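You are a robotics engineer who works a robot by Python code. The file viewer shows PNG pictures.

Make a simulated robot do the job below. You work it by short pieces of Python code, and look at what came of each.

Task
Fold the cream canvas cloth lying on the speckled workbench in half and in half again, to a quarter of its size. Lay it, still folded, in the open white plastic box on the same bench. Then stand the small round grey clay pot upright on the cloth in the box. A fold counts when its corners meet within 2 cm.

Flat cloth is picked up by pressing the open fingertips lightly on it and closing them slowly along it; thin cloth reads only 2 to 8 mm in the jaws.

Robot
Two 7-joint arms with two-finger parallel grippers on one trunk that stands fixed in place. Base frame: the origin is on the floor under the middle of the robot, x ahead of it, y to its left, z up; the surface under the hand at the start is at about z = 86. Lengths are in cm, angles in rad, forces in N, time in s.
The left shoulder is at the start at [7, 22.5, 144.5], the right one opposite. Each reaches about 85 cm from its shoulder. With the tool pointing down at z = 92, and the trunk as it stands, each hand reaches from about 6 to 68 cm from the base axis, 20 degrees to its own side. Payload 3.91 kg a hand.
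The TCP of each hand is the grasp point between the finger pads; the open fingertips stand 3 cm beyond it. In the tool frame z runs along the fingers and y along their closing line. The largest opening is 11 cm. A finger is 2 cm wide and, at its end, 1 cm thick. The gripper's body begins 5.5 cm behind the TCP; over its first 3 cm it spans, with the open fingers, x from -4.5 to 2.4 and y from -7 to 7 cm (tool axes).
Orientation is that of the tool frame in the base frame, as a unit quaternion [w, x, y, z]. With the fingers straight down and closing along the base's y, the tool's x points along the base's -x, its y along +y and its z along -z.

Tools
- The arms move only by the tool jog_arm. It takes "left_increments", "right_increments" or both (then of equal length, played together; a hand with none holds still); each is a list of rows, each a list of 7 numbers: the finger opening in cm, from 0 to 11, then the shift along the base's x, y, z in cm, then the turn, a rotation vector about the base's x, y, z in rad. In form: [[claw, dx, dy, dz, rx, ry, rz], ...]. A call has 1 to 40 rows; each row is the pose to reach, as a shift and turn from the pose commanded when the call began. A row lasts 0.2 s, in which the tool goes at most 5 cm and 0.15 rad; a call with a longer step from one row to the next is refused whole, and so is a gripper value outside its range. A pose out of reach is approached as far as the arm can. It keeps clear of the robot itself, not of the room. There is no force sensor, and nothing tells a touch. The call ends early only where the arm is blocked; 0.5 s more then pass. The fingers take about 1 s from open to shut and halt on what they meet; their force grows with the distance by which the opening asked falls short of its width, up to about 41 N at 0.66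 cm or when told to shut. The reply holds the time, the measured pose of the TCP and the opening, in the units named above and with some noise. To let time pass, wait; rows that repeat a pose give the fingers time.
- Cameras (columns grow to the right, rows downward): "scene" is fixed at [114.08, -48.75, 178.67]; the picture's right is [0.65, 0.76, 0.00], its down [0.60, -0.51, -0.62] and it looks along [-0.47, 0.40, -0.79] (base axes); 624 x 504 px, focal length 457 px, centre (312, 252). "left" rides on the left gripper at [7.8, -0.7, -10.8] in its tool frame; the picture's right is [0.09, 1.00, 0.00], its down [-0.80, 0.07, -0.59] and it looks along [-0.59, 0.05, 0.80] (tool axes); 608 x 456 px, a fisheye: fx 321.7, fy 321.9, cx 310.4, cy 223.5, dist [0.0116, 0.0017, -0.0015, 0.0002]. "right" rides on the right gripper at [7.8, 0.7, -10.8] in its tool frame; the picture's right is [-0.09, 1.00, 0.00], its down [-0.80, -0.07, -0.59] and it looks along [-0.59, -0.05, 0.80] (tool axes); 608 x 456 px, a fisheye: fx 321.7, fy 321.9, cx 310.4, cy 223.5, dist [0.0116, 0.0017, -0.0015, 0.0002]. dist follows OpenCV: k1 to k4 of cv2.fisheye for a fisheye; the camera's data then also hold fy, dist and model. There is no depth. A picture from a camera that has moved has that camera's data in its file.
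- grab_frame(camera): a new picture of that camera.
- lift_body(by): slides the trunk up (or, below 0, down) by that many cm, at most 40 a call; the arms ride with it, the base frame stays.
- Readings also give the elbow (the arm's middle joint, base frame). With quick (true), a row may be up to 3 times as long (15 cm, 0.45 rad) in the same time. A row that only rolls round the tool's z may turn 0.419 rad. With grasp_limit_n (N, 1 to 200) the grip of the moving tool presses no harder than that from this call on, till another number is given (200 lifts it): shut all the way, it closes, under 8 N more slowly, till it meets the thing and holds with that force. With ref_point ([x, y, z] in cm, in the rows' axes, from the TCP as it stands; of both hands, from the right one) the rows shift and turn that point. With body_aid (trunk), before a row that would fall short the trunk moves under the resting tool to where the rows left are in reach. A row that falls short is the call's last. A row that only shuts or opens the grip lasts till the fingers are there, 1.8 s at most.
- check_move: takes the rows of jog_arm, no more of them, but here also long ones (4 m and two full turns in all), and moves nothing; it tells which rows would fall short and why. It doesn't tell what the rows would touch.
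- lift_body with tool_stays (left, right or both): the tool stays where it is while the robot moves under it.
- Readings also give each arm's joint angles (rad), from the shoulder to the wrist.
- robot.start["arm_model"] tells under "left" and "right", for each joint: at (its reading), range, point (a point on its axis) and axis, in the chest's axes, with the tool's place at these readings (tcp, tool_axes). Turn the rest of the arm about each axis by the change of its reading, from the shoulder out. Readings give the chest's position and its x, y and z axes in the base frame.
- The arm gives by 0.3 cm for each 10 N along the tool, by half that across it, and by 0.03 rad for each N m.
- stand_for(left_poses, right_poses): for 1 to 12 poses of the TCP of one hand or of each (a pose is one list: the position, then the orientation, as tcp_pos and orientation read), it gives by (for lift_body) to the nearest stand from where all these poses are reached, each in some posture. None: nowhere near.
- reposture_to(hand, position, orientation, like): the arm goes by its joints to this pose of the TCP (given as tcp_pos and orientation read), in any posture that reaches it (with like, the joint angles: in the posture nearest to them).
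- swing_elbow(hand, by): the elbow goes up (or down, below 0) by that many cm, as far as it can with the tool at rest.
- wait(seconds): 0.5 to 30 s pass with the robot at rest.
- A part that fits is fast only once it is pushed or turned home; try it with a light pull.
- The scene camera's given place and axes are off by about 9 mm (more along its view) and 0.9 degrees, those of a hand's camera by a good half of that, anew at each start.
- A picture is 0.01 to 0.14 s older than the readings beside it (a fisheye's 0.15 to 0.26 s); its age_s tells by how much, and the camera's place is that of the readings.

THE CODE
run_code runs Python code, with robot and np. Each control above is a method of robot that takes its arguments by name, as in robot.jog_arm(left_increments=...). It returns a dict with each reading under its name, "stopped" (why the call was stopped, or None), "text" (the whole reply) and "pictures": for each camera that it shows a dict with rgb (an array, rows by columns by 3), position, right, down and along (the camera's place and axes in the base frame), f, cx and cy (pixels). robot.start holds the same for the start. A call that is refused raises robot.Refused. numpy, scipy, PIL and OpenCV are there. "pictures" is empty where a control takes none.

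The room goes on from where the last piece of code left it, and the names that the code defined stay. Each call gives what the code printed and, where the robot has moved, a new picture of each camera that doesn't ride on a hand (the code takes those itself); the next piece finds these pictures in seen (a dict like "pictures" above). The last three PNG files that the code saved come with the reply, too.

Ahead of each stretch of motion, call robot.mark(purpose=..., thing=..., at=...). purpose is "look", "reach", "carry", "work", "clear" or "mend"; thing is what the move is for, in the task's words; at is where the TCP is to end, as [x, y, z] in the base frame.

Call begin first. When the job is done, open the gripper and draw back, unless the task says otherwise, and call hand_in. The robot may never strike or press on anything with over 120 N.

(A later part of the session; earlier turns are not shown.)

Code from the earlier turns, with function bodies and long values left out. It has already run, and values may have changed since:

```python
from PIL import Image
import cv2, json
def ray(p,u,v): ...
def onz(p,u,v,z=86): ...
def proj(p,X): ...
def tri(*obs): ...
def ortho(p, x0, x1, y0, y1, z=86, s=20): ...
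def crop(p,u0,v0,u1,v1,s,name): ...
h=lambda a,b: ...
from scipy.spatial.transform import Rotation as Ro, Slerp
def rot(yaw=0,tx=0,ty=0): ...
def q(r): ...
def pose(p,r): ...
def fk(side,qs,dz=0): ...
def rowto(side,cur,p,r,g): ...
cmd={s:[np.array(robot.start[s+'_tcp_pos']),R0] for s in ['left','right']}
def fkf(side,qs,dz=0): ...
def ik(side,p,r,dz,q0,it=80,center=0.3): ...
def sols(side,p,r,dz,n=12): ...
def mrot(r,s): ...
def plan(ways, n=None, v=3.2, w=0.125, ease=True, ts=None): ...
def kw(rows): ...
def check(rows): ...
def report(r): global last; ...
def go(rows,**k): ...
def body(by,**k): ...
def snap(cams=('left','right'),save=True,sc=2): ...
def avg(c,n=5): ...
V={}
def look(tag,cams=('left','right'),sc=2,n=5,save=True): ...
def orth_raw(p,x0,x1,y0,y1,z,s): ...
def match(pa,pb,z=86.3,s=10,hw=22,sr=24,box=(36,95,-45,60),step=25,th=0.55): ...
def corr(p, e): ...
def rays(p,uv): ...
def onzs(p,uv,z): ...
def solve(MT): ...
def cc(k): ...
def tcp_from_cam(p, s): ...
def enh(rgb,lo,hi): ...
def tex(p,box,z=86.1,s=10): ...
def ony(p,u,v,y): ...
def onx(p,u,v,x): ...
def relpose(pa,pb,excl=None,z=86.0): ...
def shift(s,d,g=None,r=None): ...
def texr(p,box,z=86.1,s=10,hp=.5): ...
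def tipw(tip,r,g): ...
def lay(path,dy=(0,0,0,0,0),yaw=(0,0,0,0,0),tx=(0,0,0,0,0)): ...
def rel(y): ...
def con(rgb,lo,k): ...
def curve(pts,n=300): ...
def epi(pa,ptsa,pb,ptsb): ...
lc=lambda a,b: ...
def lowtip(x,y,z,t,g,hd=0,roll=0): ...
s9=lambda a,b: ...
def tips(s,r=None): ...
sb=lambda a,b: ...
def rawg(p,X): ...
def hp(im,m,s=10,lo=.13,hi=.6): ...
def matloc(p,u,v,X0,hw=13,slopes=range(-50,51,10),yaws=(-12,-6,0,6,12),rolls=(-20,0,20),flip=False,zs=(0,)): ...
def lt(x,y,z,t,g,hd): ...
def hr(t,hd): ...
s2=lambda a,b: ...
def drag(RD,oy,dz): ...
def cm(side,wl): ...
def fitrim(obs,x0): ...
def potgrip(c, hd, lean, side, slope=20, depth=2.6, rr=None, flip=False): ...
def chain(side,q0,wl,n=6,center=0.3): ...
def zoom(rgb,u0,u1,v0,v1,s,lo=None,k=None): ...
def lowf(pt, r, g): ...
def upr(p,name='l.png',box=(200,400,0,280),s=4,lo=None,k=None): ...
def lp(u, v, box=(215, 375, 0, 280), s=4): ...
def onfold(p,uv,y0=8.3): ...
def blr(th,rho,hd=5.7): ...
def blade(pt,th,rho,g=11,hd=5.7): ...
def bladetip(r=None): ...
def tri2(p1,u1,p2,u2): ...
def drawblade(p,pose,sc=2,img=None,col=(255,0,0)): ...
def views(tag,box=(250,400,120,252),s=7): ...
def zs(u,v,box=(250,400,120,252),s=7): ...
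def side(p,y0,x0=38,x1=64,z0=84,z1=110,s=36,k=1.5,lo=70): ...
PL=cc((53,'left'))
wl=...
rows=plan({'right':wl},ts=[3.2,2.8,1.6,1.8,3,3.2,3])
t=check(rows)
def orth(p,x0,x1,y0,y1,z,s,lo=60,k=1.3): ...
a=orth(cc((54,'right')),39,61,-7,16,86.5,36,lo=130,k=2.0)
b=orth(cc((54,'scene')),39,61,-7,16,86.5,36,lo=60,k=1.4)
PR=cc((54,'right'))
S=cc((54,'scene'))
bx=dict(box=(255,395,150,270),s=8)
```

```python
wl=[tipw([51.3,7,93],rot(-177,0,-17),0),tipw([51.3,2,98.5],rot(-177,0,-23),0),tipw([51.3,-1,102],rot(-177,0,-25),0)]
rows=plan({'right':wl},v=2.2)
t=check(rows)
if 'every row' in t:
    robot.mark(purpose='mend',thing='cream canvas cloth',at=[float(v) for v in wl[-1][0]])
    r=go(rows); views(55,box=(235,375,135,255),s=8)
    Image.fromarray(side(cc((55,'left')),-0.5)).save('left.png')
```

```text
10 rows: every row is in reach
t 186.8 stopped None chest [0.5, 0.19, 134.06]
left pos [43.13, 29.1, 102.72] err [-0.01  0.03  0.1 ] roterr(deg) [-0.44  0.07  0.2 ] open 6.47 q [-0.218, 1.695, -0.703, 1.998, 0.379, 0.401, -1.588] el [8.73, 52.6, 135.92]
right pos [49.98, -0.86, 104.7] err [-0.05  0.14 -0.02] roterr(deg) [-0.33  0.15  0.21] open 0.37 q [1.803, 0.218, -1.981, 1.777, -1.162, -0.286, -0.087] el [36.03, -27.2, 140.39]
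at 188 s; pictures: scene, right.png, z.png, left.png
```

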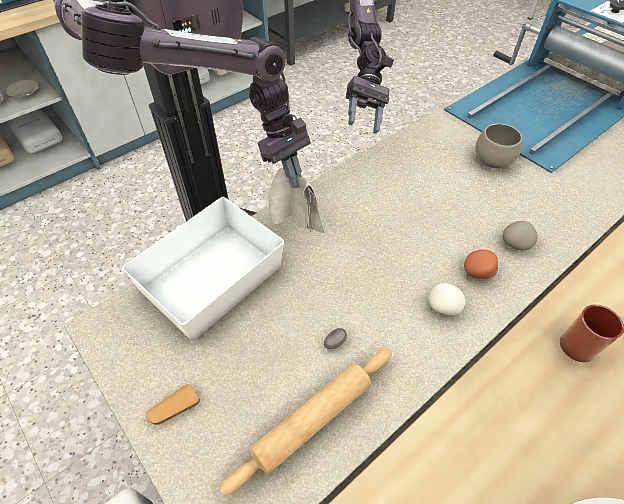

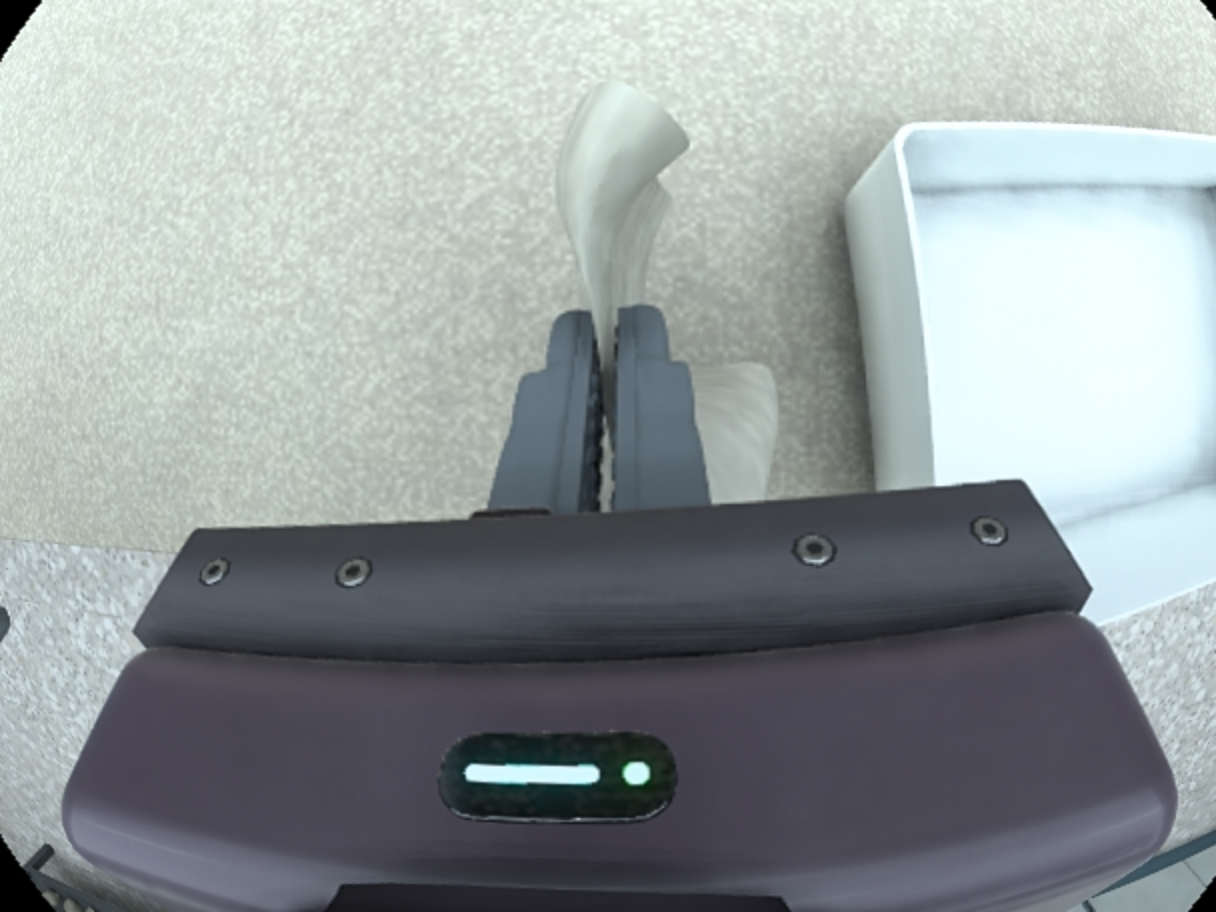

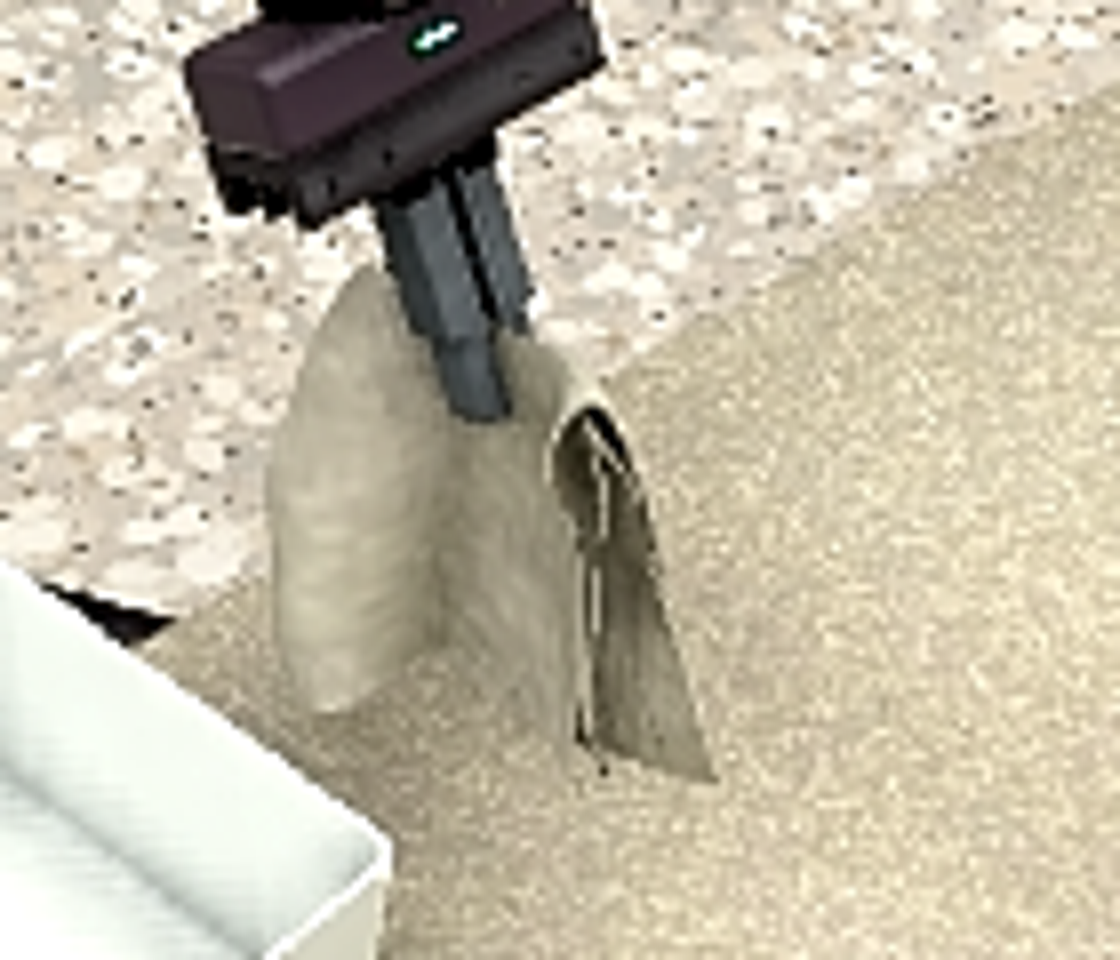

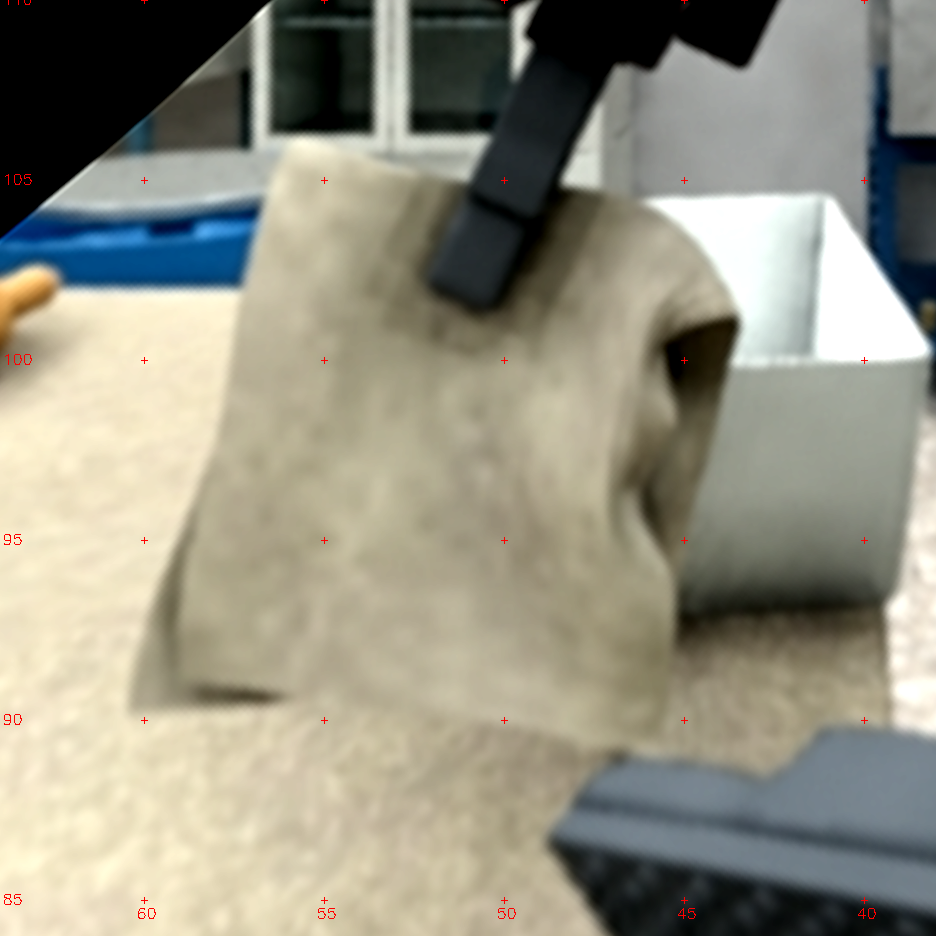

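```python
S=cc((55,'scene')); PR=cc((55,'right')); PL=cc((55,'left')); bx=dict(box=(235,375,135,255),s=8)
print('curl tip',tri2(S,zs(330,712,**bx),PR,h(770,366)),'R corner',tri2(S,zs(583,740,**bx),PR,h(668,192)))
R_=lambda l:rot(-177,0,-l)
wl=[tipw([49.8,-3.4,101],R_(26),0),tipw([49.8,-4.0,98.9],R_(27),0),tipw([52.2,-2.9,97.6],R_(26),0),tipw([54.2,-0.6,96.2],R_(23),0),
    tipw([55.2,3,93.9],R_(20),0),tipw([55.8,7,91.2],R_(18),0),tipw([56.2,10.8,88.6],R_(17),0)]
rows=plan({'right':wl},ts=[2,1.8,2.2,2.4,3,3.2,3])
t=check(rows)
if 'every row' in t:
    robot.mark(purpose='work',thing='cream canvas cloth',at=[float(v) for v in wl[-1][0]])
    r=go(rows); views(56,box=(265,405,155,275),s=8)
    a=orth(cc((56,'right')),42,66,-7,16,86.5,34,lo=130,k=2.0); b=orth(cc((56,'scene')),42,66,-7,16,86.5,34,lo=60,k=1.4)
    Image.fromarray(np.hstack([a,b])).save('o.png')
```

```text
curl tip (array([49.83, -7.08, 91.69]), 0.27) R corner (array([56.81, -2.8 , 93.21]), 0.69)
20 rows: every row is in reach
t 192.3 stopped None chest [0.39, 0.22, 134.13]
left pos [43.12, 29.22, 102.77] err [-0.02  0.15  0.15] roterr(deg) [-0.44  0.07  0.2 ] open 6.47 q [-0.218, 1.688, -0.702, 1.997, 0.374, 0.401, -1.593] el [8.73, 52.6, 135.92]
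right pos [55.46, 10.66, 91.75] err [ 0.14 -0.14  0.28] roterr(deg) [-0.6  -0.17  0.04] open 0.45 q [1.41, -0.288, -2.053, 0.827, -1.035, -0.112, -0.433] el [34.76, -12.41, 128.88]
at 192 s; pictures: scene, right.png, z.png, o.png
```

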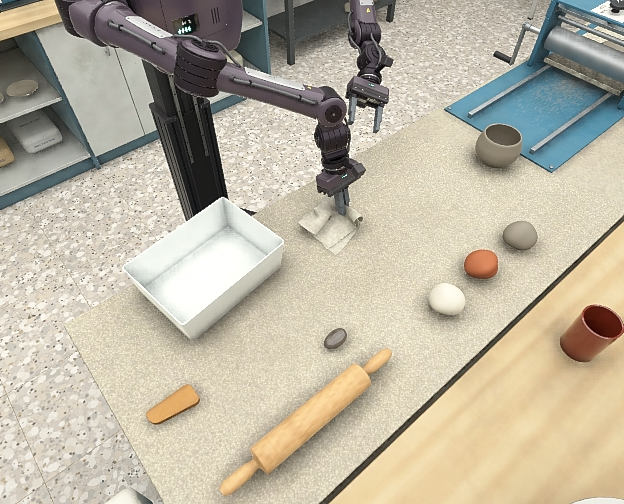

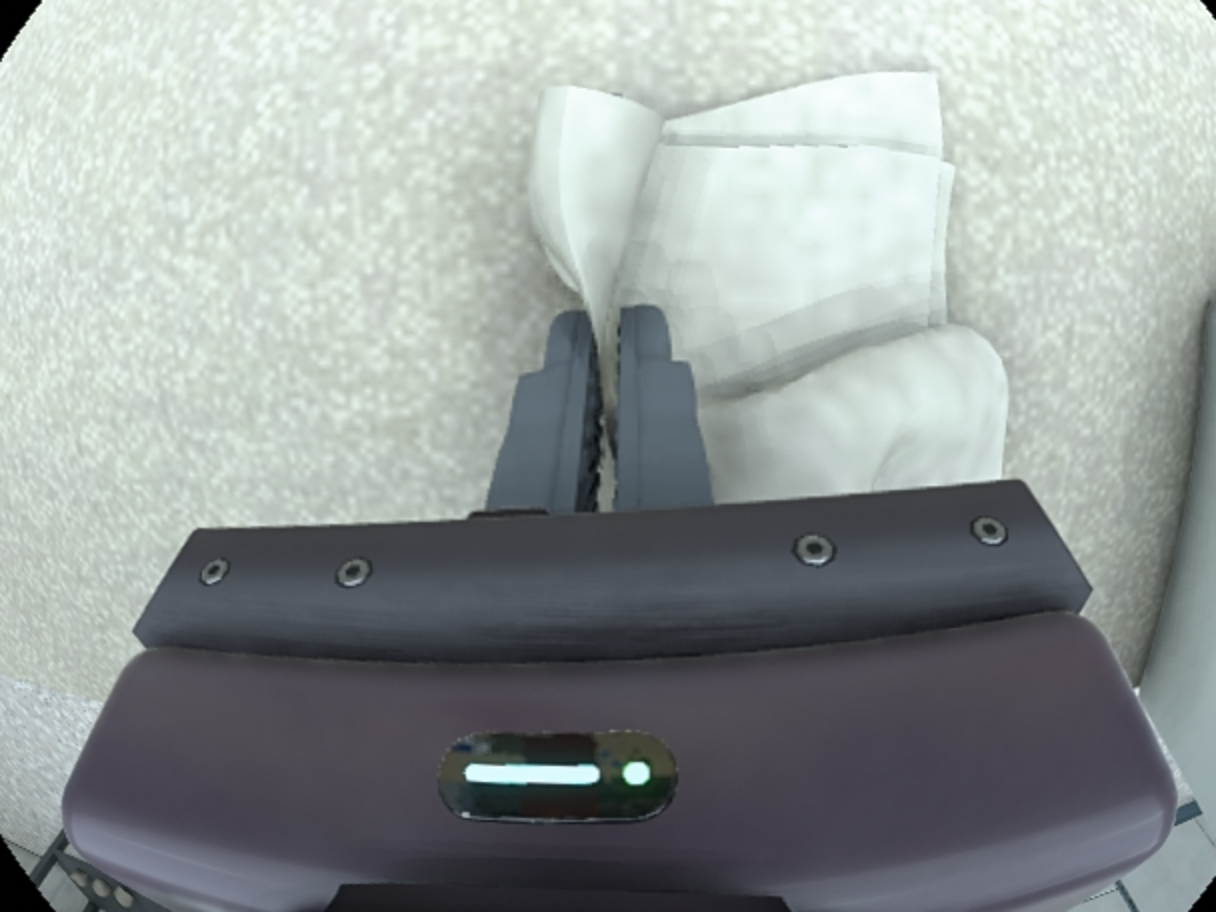

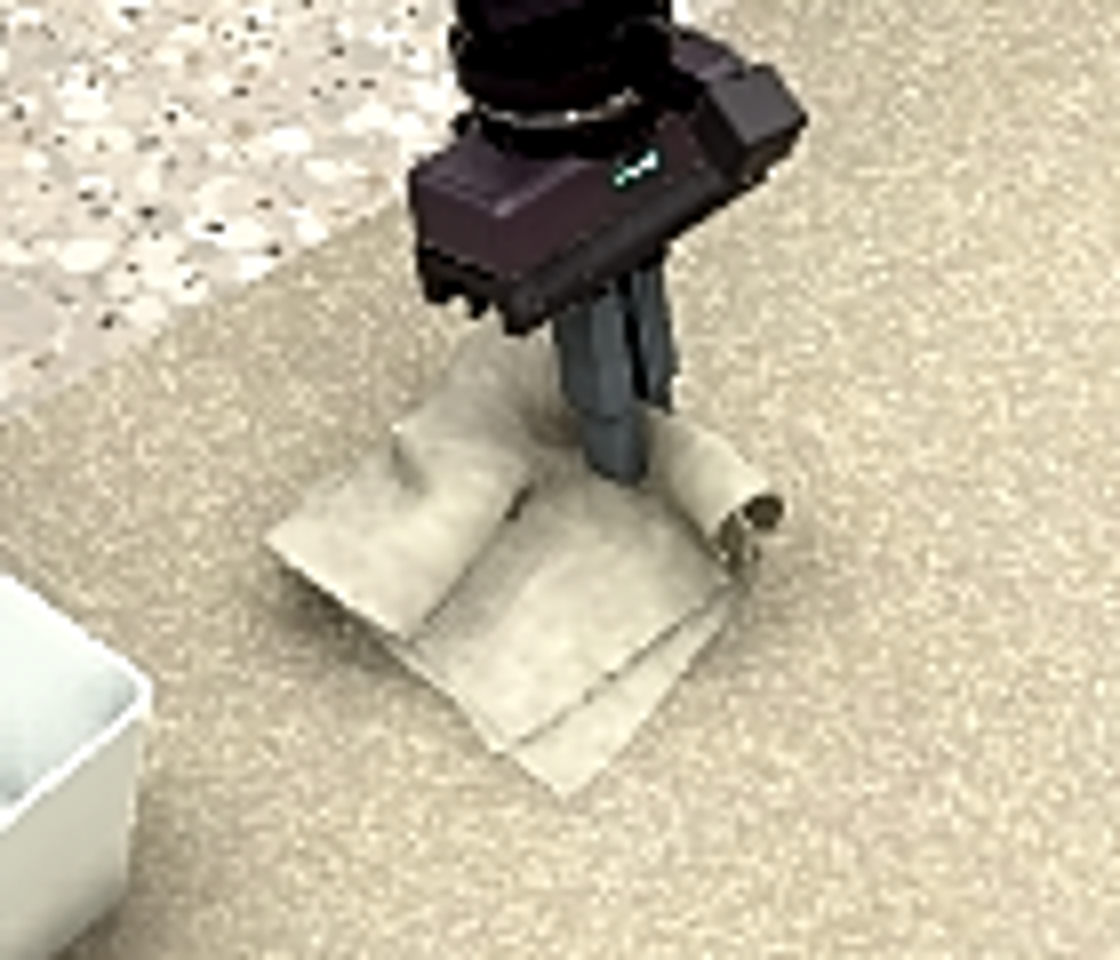

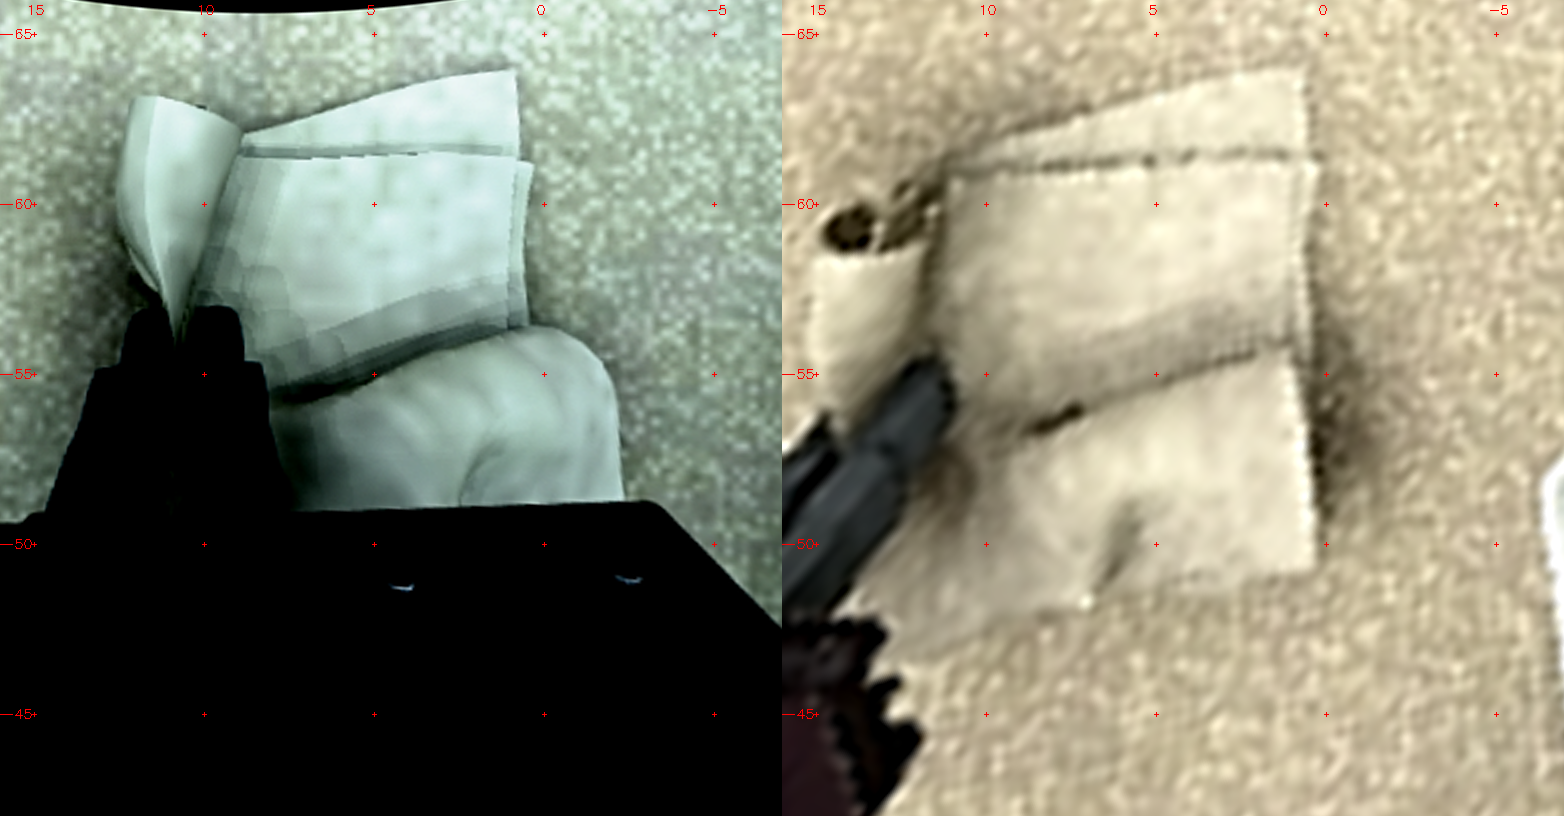

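```python
def RR(psi,tau,lean): return Ro.from_euler('z',psi,degrees=True)*Ro.from_euler('x',-tau,degrees=True)*rot(-180,0,-lean)
wlA=[tipw([55.5,7.5,93],RR(3,0,20),0),tipw([54.8,3.5,98.5],RR(10,0,23),0),tipw([56,1.5,102],RR(40,0,25),0),tipw([58.5,1.5,102],RR(80,0,25),0),tipw([59,1.5,100.3],RR(88,0,25),0)]
wlB=[tipw([58.6,1.5,98.9],RR(88,2,25),0),tipw([56,2.3,97.2],RR(88,10,23),0),tipw([52.2,2.8,94.2],RR(88,26,20),0),tipw([48.6,3,90.7],RR(88,50,18),0),tipw([45.4,3,87.7],RR(88,72,17),0)]
print(cm('right',wlA+wlB))
chain('right',np.array(last['right_joint angles']),wlA+wlB)
```

```text
right hand would fall short: row 10 (row 10: joint 3 at its end (1 is at the shoulder); short by 3.3 cm and 0.244 rad; another posture of the arm reaches the last pose; with body_aid the robot looks for a place from which the rows are in reach)
   [54.5  7.4 95.8] q [ 1.36 -0.04 -1.74  1.11 -1.16 -0.43 -0.51] err 0.00 margin 0.30 el [ 36.15 -19.32 127.93]
   [ 53.6   3.3 101.3] q [ 1.59  0.15 -1.87  1.47 -1.11 -0.32 -0.44] err 0.00 margin 0.36 el [ 36.95 -25.03 134.4 ]
   [ 55.    0.7 104.7] q [ 1.61  0.39 -1.8   1.59 -0.96 -0.18 -1.1 ] err 0.00 margin 0.50 el [ 35.48 -32.14 135.03]
   [ 58.3   0.3 104.7] q [ 1.6   0.33 -1.82  1.26 -0.95  0.28 -1.95] err 0.00 margin 0.52 el [ 35.99 -30.48 134.81]
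   [ 59.    0.2 103. ] q [ 1.59  0.27 -1.87  1.13 -0.93  0.39 -2.13] err 0.00 margin 0.53 el [ 36.43 -28.63 134.32]
   [ 58.5   0.2 101.6] q [ 1.55  0.3  -1.85  1.18 -0.91  0.31 -2.13] err 0.00 margin 0.56 el [ 36.23 -29.46 133.3 ]
   [55.5  1.1 99.9] q [ 1.49  0.38 -1.8   1.42 -0.87  0.01 -2.11] err 0.00 margin 0.60 el [ 35.43 -31.85 131.6 ]
   [50.9  1.8 96.7] q [ 1.34  0.46 -1.8   1.7  -0.73 -0.5  -2.17] err 0.00 margin 0.74 el [ 33.86 -34.21 127.7 ]
   [46.4  2.1 92.5] q [ 1.36  0.33 -2.29  1.82  0.05 -1.04 -2.47] err 0.00 margin 0.28 el [ 34.9  -30.93 127.08]
   [42.6  2.2 88.6] q [ 1.35 -0.26 -2.57  1.61 -0.56 -1.52 -1.42] err 7.55 margin 0.00 el [ 34.68 -13.96 126.55]
at 192 s; pictures: scene
```

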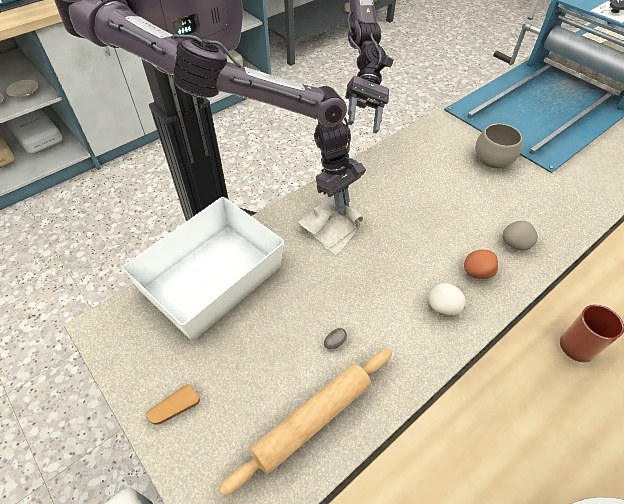

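```python
def lowest(pose):
    P_,r_,g_=pose
    pts=[[x,y,z] for x in(-4.5,2.4) for y in(-7,7) for z in(-5.5,-8.5)]+[[x,s*(g_/2+1),3] for x in(-1,1) for s in(-1,1)]+[[x,s*(g_/2+1.5),0] for x in(-1,1) for s in(-1,1)]
    W=P_+r_.apply(pts); return W[:8][W[:8,2].argmin()],W[8:][W[8:,2].argmin()]
wlA=[tipw([55.5,7.5,93],RR(3,0,20),0),tipw([54.8,3.5,98.5],RR(10,0,23),0),tipw([56,1.5,102],RR(40,0,25),0),tipw([58.5,1.5,102],RR(78,0,25),0),tipw([59.3,1.5,100.5],RR(86,0,25),0)]
wlB=[tipw([59,1.5,98.9],RR(86,2,25),0),tipw([56.5,2.3,97.2],RR(86,8,23),0),tipw([52.8,2.8,94.2],RR(86,20,20),0),tipw([49.2,3,90.7],RR(86,36,18),0),tipw([46,3,87.6],RR(86,47,17),0)]
print(lowest(wlB[-1]))
rows=plan({'right':wlA+wlB},ts=[2.6,3,4.2,5.2,1.8,1.2,2,3,3.2,3.2])
t=check(rows)
chain('right',np.array(last['right_joint angles']),wlA+wlB)
```

```text
(array([35.79, -3.09, 87.13]), array([45.47,  2.08, 86.67]))
32 rows: every row is in reach
   [54.5  7.4 95.8] q [ 1.36 -0.04 -1.74  1.11 -1.16 -0.43 -0.51] err 0.00 margin 0.30 el [ 36.15 -19.32 127.93]
   [ 53.6   3.3 101.3] q [ 1.59  0.15 -1.87  1.47 -1.11 -0.32 -0.44] err 0.00 margin 0.36 el [ 36.95 -25.03 134.4 ]
   [ 55.    0.7 104.7] q [ 1.61  0.39 -1.8   1.59 -0.96 -0.18 -1.1 ] err 0.00 margin 0.50 el [ 35.48 -32.14 135.03]
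   [ 58.2   0.3 104.7] q [ 1.59  0.34 -1.81  1.28 -0.94  0.25 -1.92] err 0.00 margin 0.52 el [ 35.92 -30.72 134.69]
   [ 59.2   0.2 103.2] q [ 1.58  0.27 -1.86  1.14 -0.94  0.37 -2.1 ] err 0.00 margin 0.53 el [ 36.41 -28.76 134.27]
   [ 58.8   0.2 101.6] q [ 1.54  0.29 -1.84  1.18 -0.91  0.29 -2.11] err 0.00 margin 0.56 el [ 36.22 -29.44 133.13]
   [56.   1.2 99.9] q [ 1.49  0.36 -1.8   1.37 -0.89  0.05 -2.08] err 0.00 margin 0.58 el [ 35.64 -31.21 131.65]
   [51.8  1.8 96.8] q [ 1.36  0.42 -1.77  1.62 -0.81 -0.38 -2.09] err 0.00 margin 0.65 el [ 34.45 -33.11 128.3 ]
   [47.5  2.2 93. ] q [ 1.24  0.44 -1.92  1.78 -0.48 -0.84 -2.28] err 0.00 margin 0.65 el [ 33.12 -33.74 124.71]
   [43.8  2.3 89.6] q [ 1.29  0.29 -2.29  1.78 -0.01 -1.09 -2.38] err 0.00 margin 0.28 el [ 34.63 -29.66 125.05]
at 192 s; pictures: scene
```

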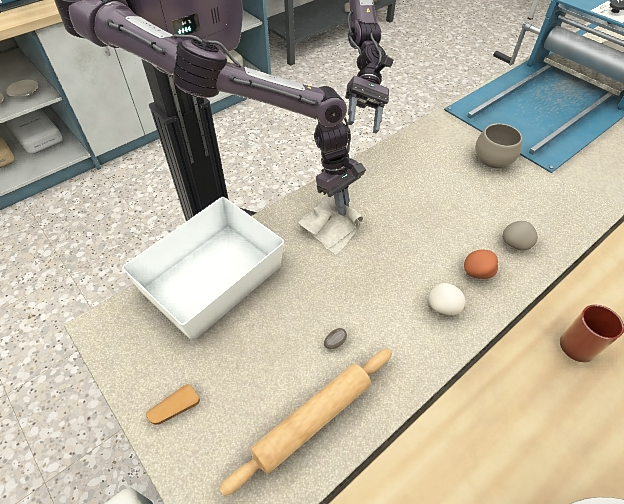

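```python
wlB[-1]=tipw([46,3,87.25],RR(86,47,17),0)
rows=plan({'right':wlA+wlB},ts=[2.6,3,4.2,5.2,2.0,1.4,2,3,3.2,3.4])
t=check(rows)
if 'every row' in t:
    robot.mark(purpose='mend',thing='cream canvas cloth',at=[float(v) for v in wlB[-1][0]])
    r=go(rows); views(57,box=(255,395,155,275),s=8)
    a=orth(cc((57,'left')),40,64,-10,14,86.5,34,lo=90,k=1.6); b=orth(cc((57,'scene')),40,64,-10,14,86.5,34,lo=60,k=1.4)
    Image.fromarray(np.hstack([a,b])).save('o.png')
```

```text
32 rows: every row is in reach
t 199.1 stopped None chest [0.41, 0.36, 133.57]
left pos [43.12, 29.22, 102.81] err [-0.02  0.15  0.19] roterr(deg) [-0.08 -0.14 -0.22] open 6.47 q [-0.216, 1.714, -0.703, 2.009, 0.386, 0.405, -1.583] el [9.19, 52.15, 136.17]
right pos [44.0, 2.46, 89.53] err [0.15 0.19 0.32] roterr(deg) [ 0.08 -1.03 -0.15] open 0.43 q [1.473, 0.106, -2.433, 1.806, -0.26, -1.094, -1.908] el [36.94, -24.16, 128.92]
at 199 s; pictures: scene, right.png, z.png, o.png
```

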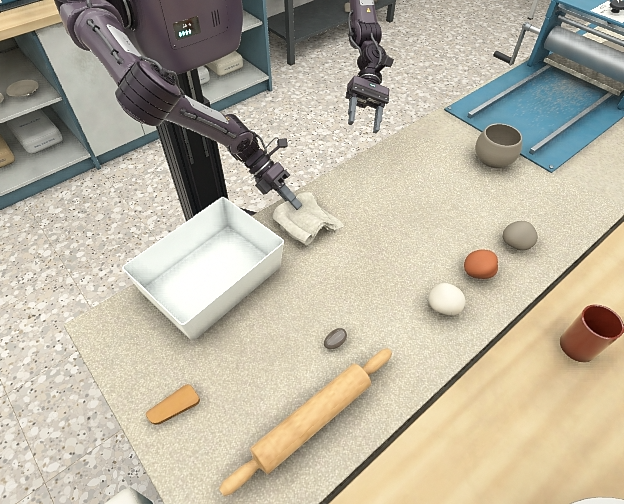

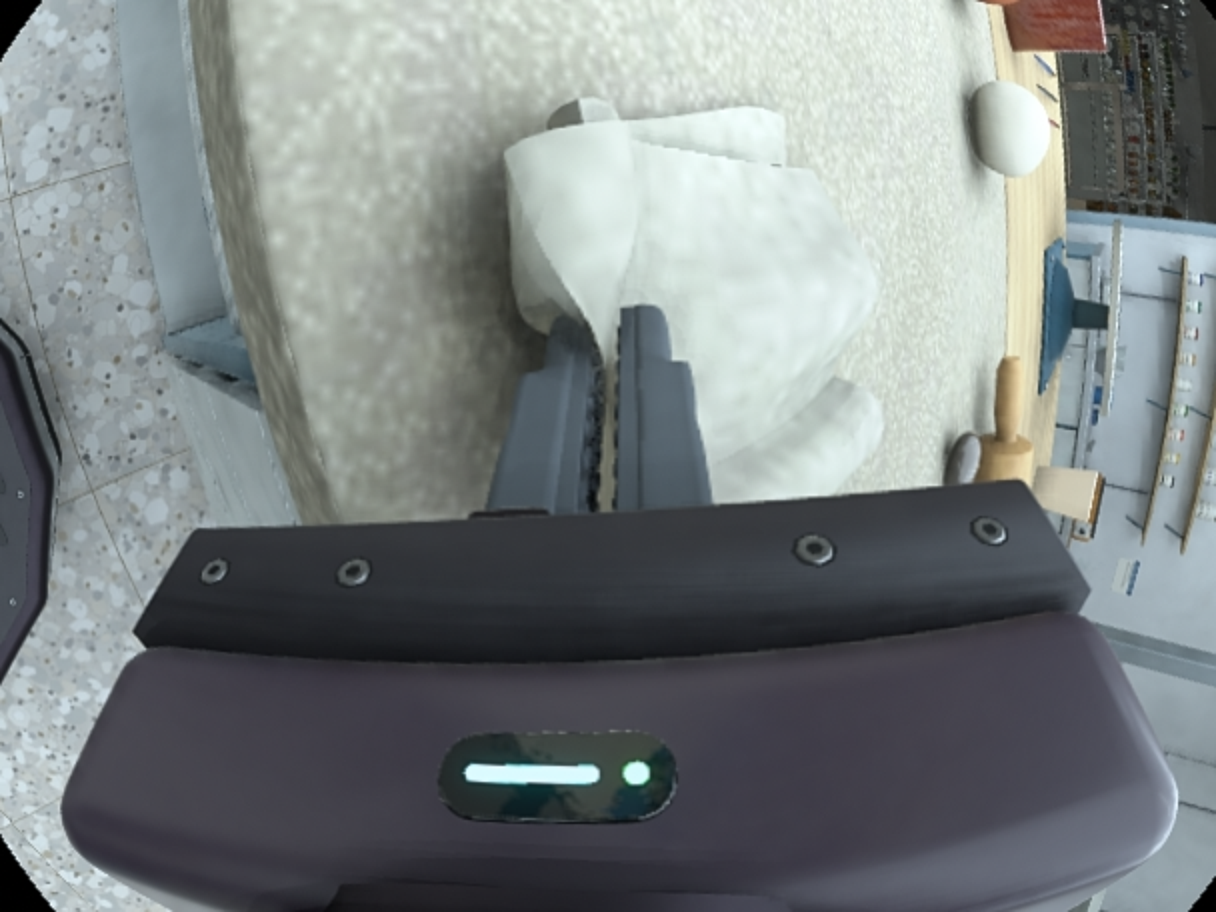

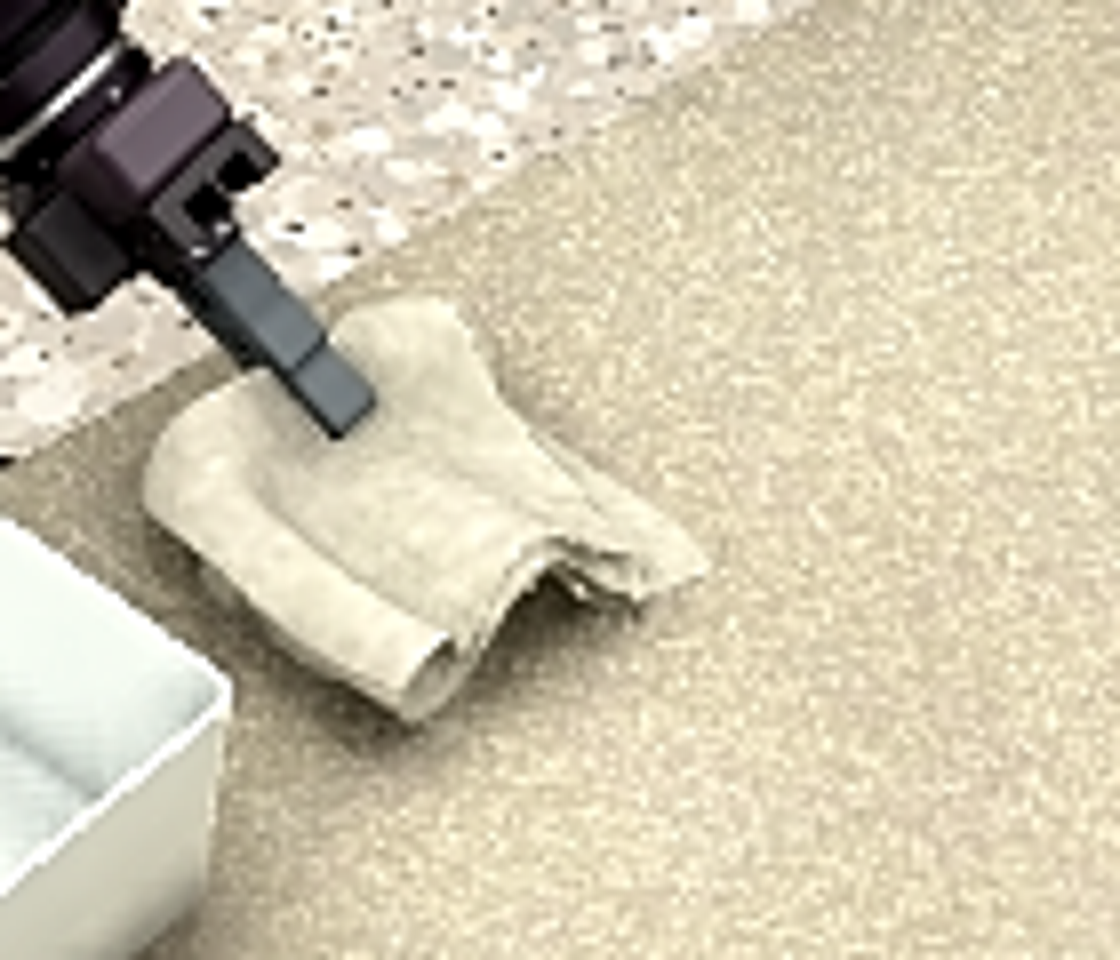

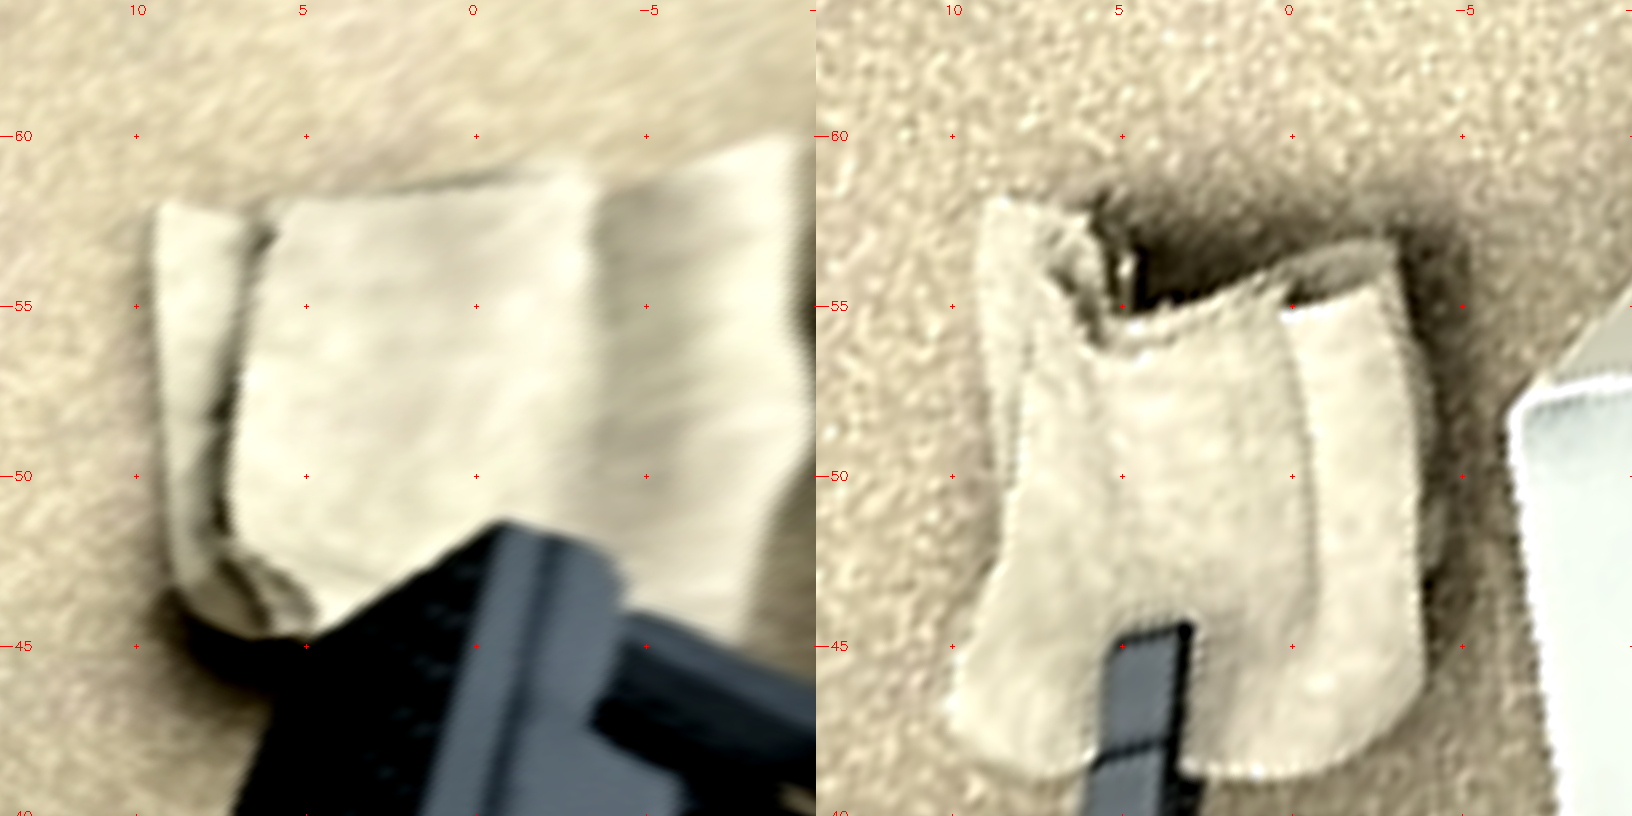

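```python
RB=cmd['right'][1]
yup=RB.apply([0,1,0]); yup=yup if yup[2]>0 else -yup
LF=cmd['right'][0]+3*RB.apply([0,0,1])-yup*0.2
print(LF,yup)
rr=[]
gs=[0.9,1.6,2.3,3.0,3.7,4.4,4.4,4.4]; hs=[0.4,0.5,1.1,1.8,2.5,3.2,3.9,4.4]
for g,hh in zip(gs,hs):
    P_,r_,_=lowf(LF,RB,hh); rr.append(rowto('right',cmd['right'],P_+[0,0,1e-3*len(rr)],r_,g))
robot.mark(purpose='mend',thing='cream canvas cloth',at=[float(v) for v in P_])
r=go({'right':np.array(rr,float)}); print(tips('right')); views(58,box=(255,395,155,275),s=8)
```

```text
[45.86  3.01 87.1 ] [ 0.68 -0.05  0.73]
t 201.8 stopped None chest [0.39, 0.37, 133.55]
left pos [43.03, 29.15, 102.88] err [-0.11  0.08  0.26] roterr(deg) [-0.08 -0.14 -0.22] open 6.47 q [-0.216, 1.717, -0.703, 2.009, 0.386, 0.405, -1.581] el [9.19, 52.15, 136.17]
right pos [45.01, 2.26, 90.72] err [-0.2   0.08  0.04] roterr(deg) [ 0.19  0.03 -0.05] open 4.39 q [1.503, 0.145, -2.396, 1.827, -0.3, -1.049, -1.908] el [36.75, -25.33, 130.21]
[array([45.67,  3.1 , 87.16]), array([48.66,  2.88, 90.37])]
at 202 s; pictures: scene, left.png, right.png, z.png
```

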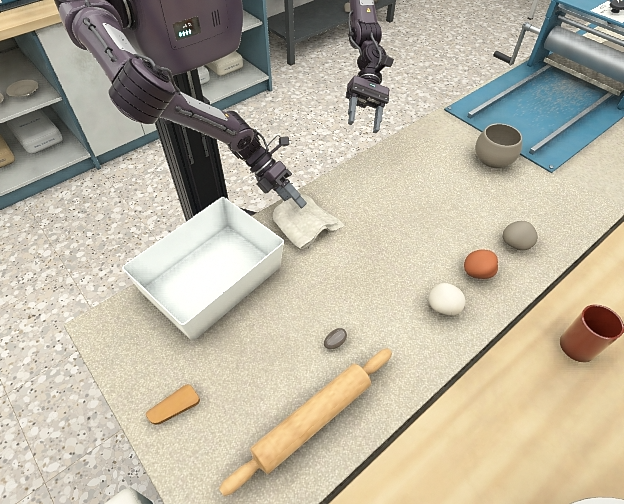

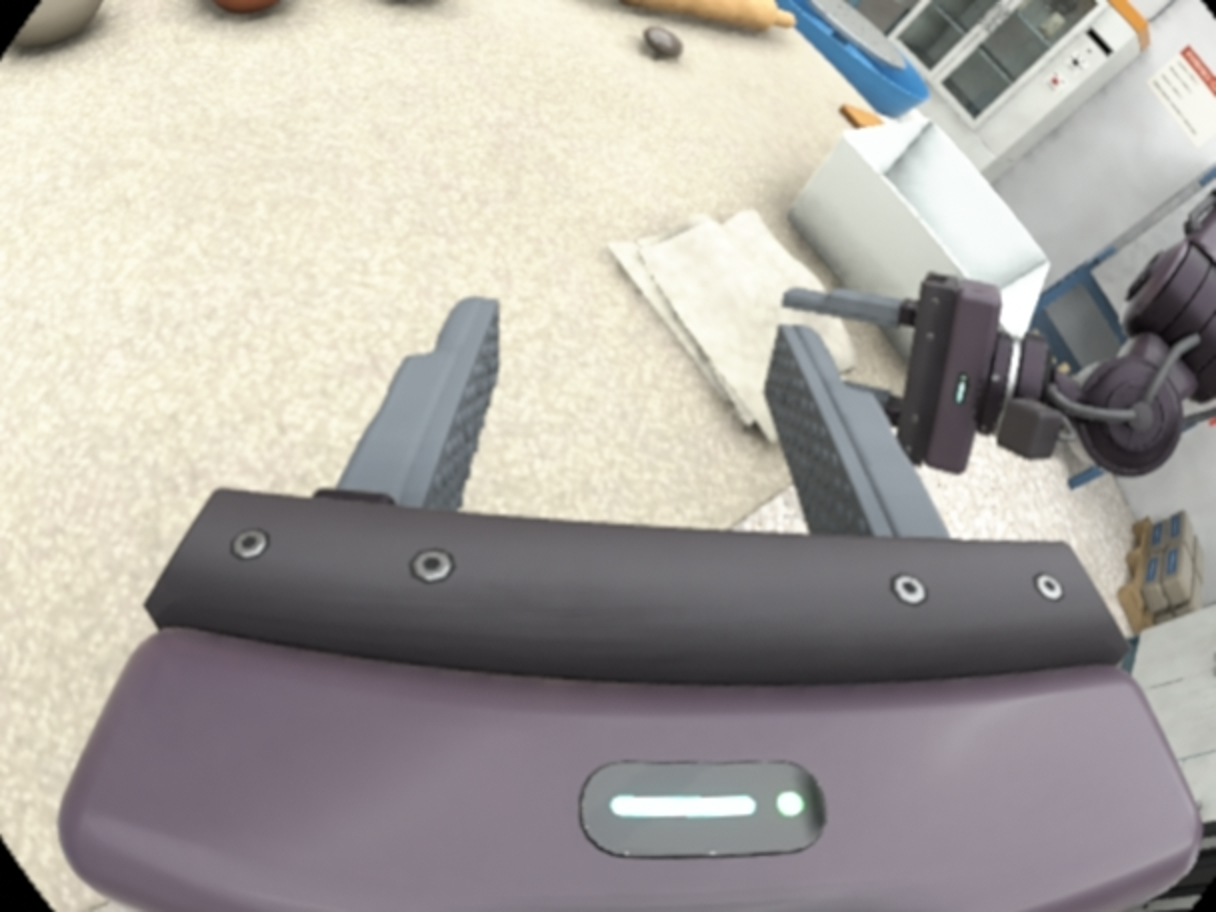

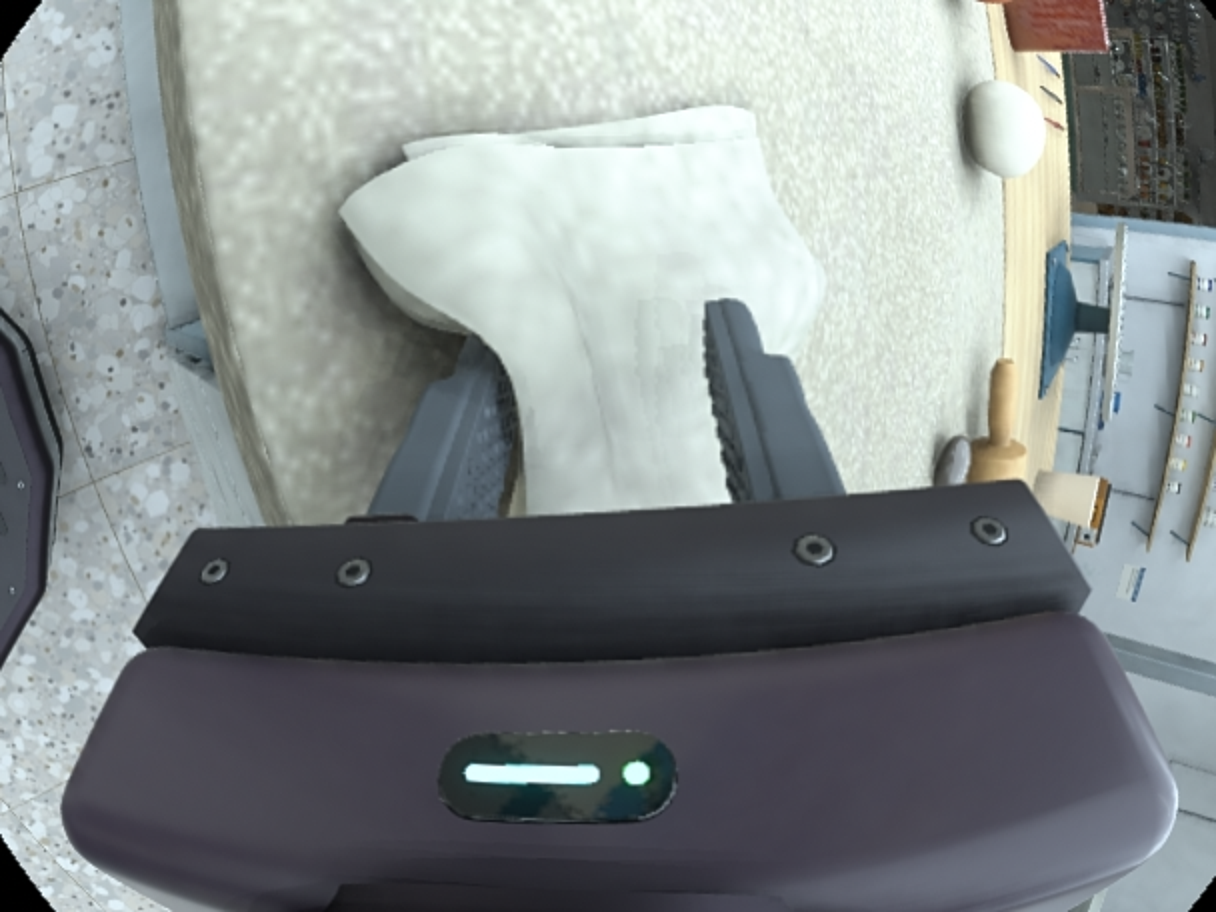

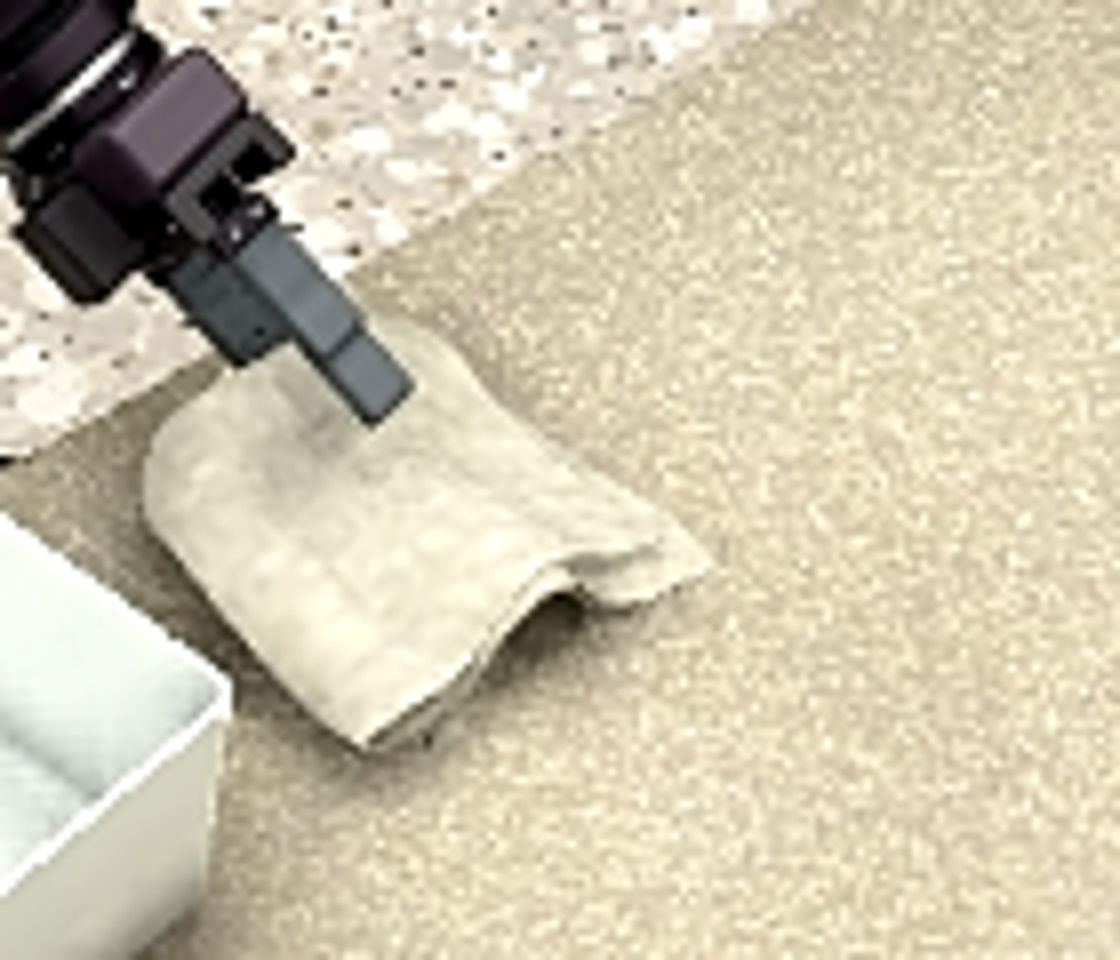

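```python
S=cc((58,'scene')); PR=cc((58,'right')); V[58,'left']=avg('left',12); PL=cc((58,'left')); bx=dict(box=(255,395,155,275),s=8)
print('bottom corner',tri2(S,zs(715,567,**bx),PL,h(610,246)),tri2(PR,h(752,112),PL,h(610,246)))
print('top corner',tri2(S,zs(662,545,**bx),PL,h(636,243)),tri2(PR,h(756,138),PL,h(636,243)))
print('top spine end',tri2(S,zs(362,748,**bx),PL,h(750,211)))
a=orth(PL,40,64,-10,14,86.5,34,lo=90,k=1.6); b=orth(S,40,64,-10,14,86.5,34,lo=60,k=1.4)
Image.fromarray(np.hstack([a,b])).save('o.png')
zoom(V[58,'left']['rgb'],295,435,90,230,7,90,1.6).save('l.png')
```

```text
bottom corner (array([58.03,  9.1 , 86.28]), 0.21) (array([57.92,  9.11, 86.44]), 0.15)
top corner (array([57.02,  7.87, 87.31]), 0.25) (array([57.08,  7.96, 87.2 ]), 0.2)
top spine end (array([57.73, -5.36, 87.78]), 0.52)
at 202 s; pictures: o.png, l.png
```

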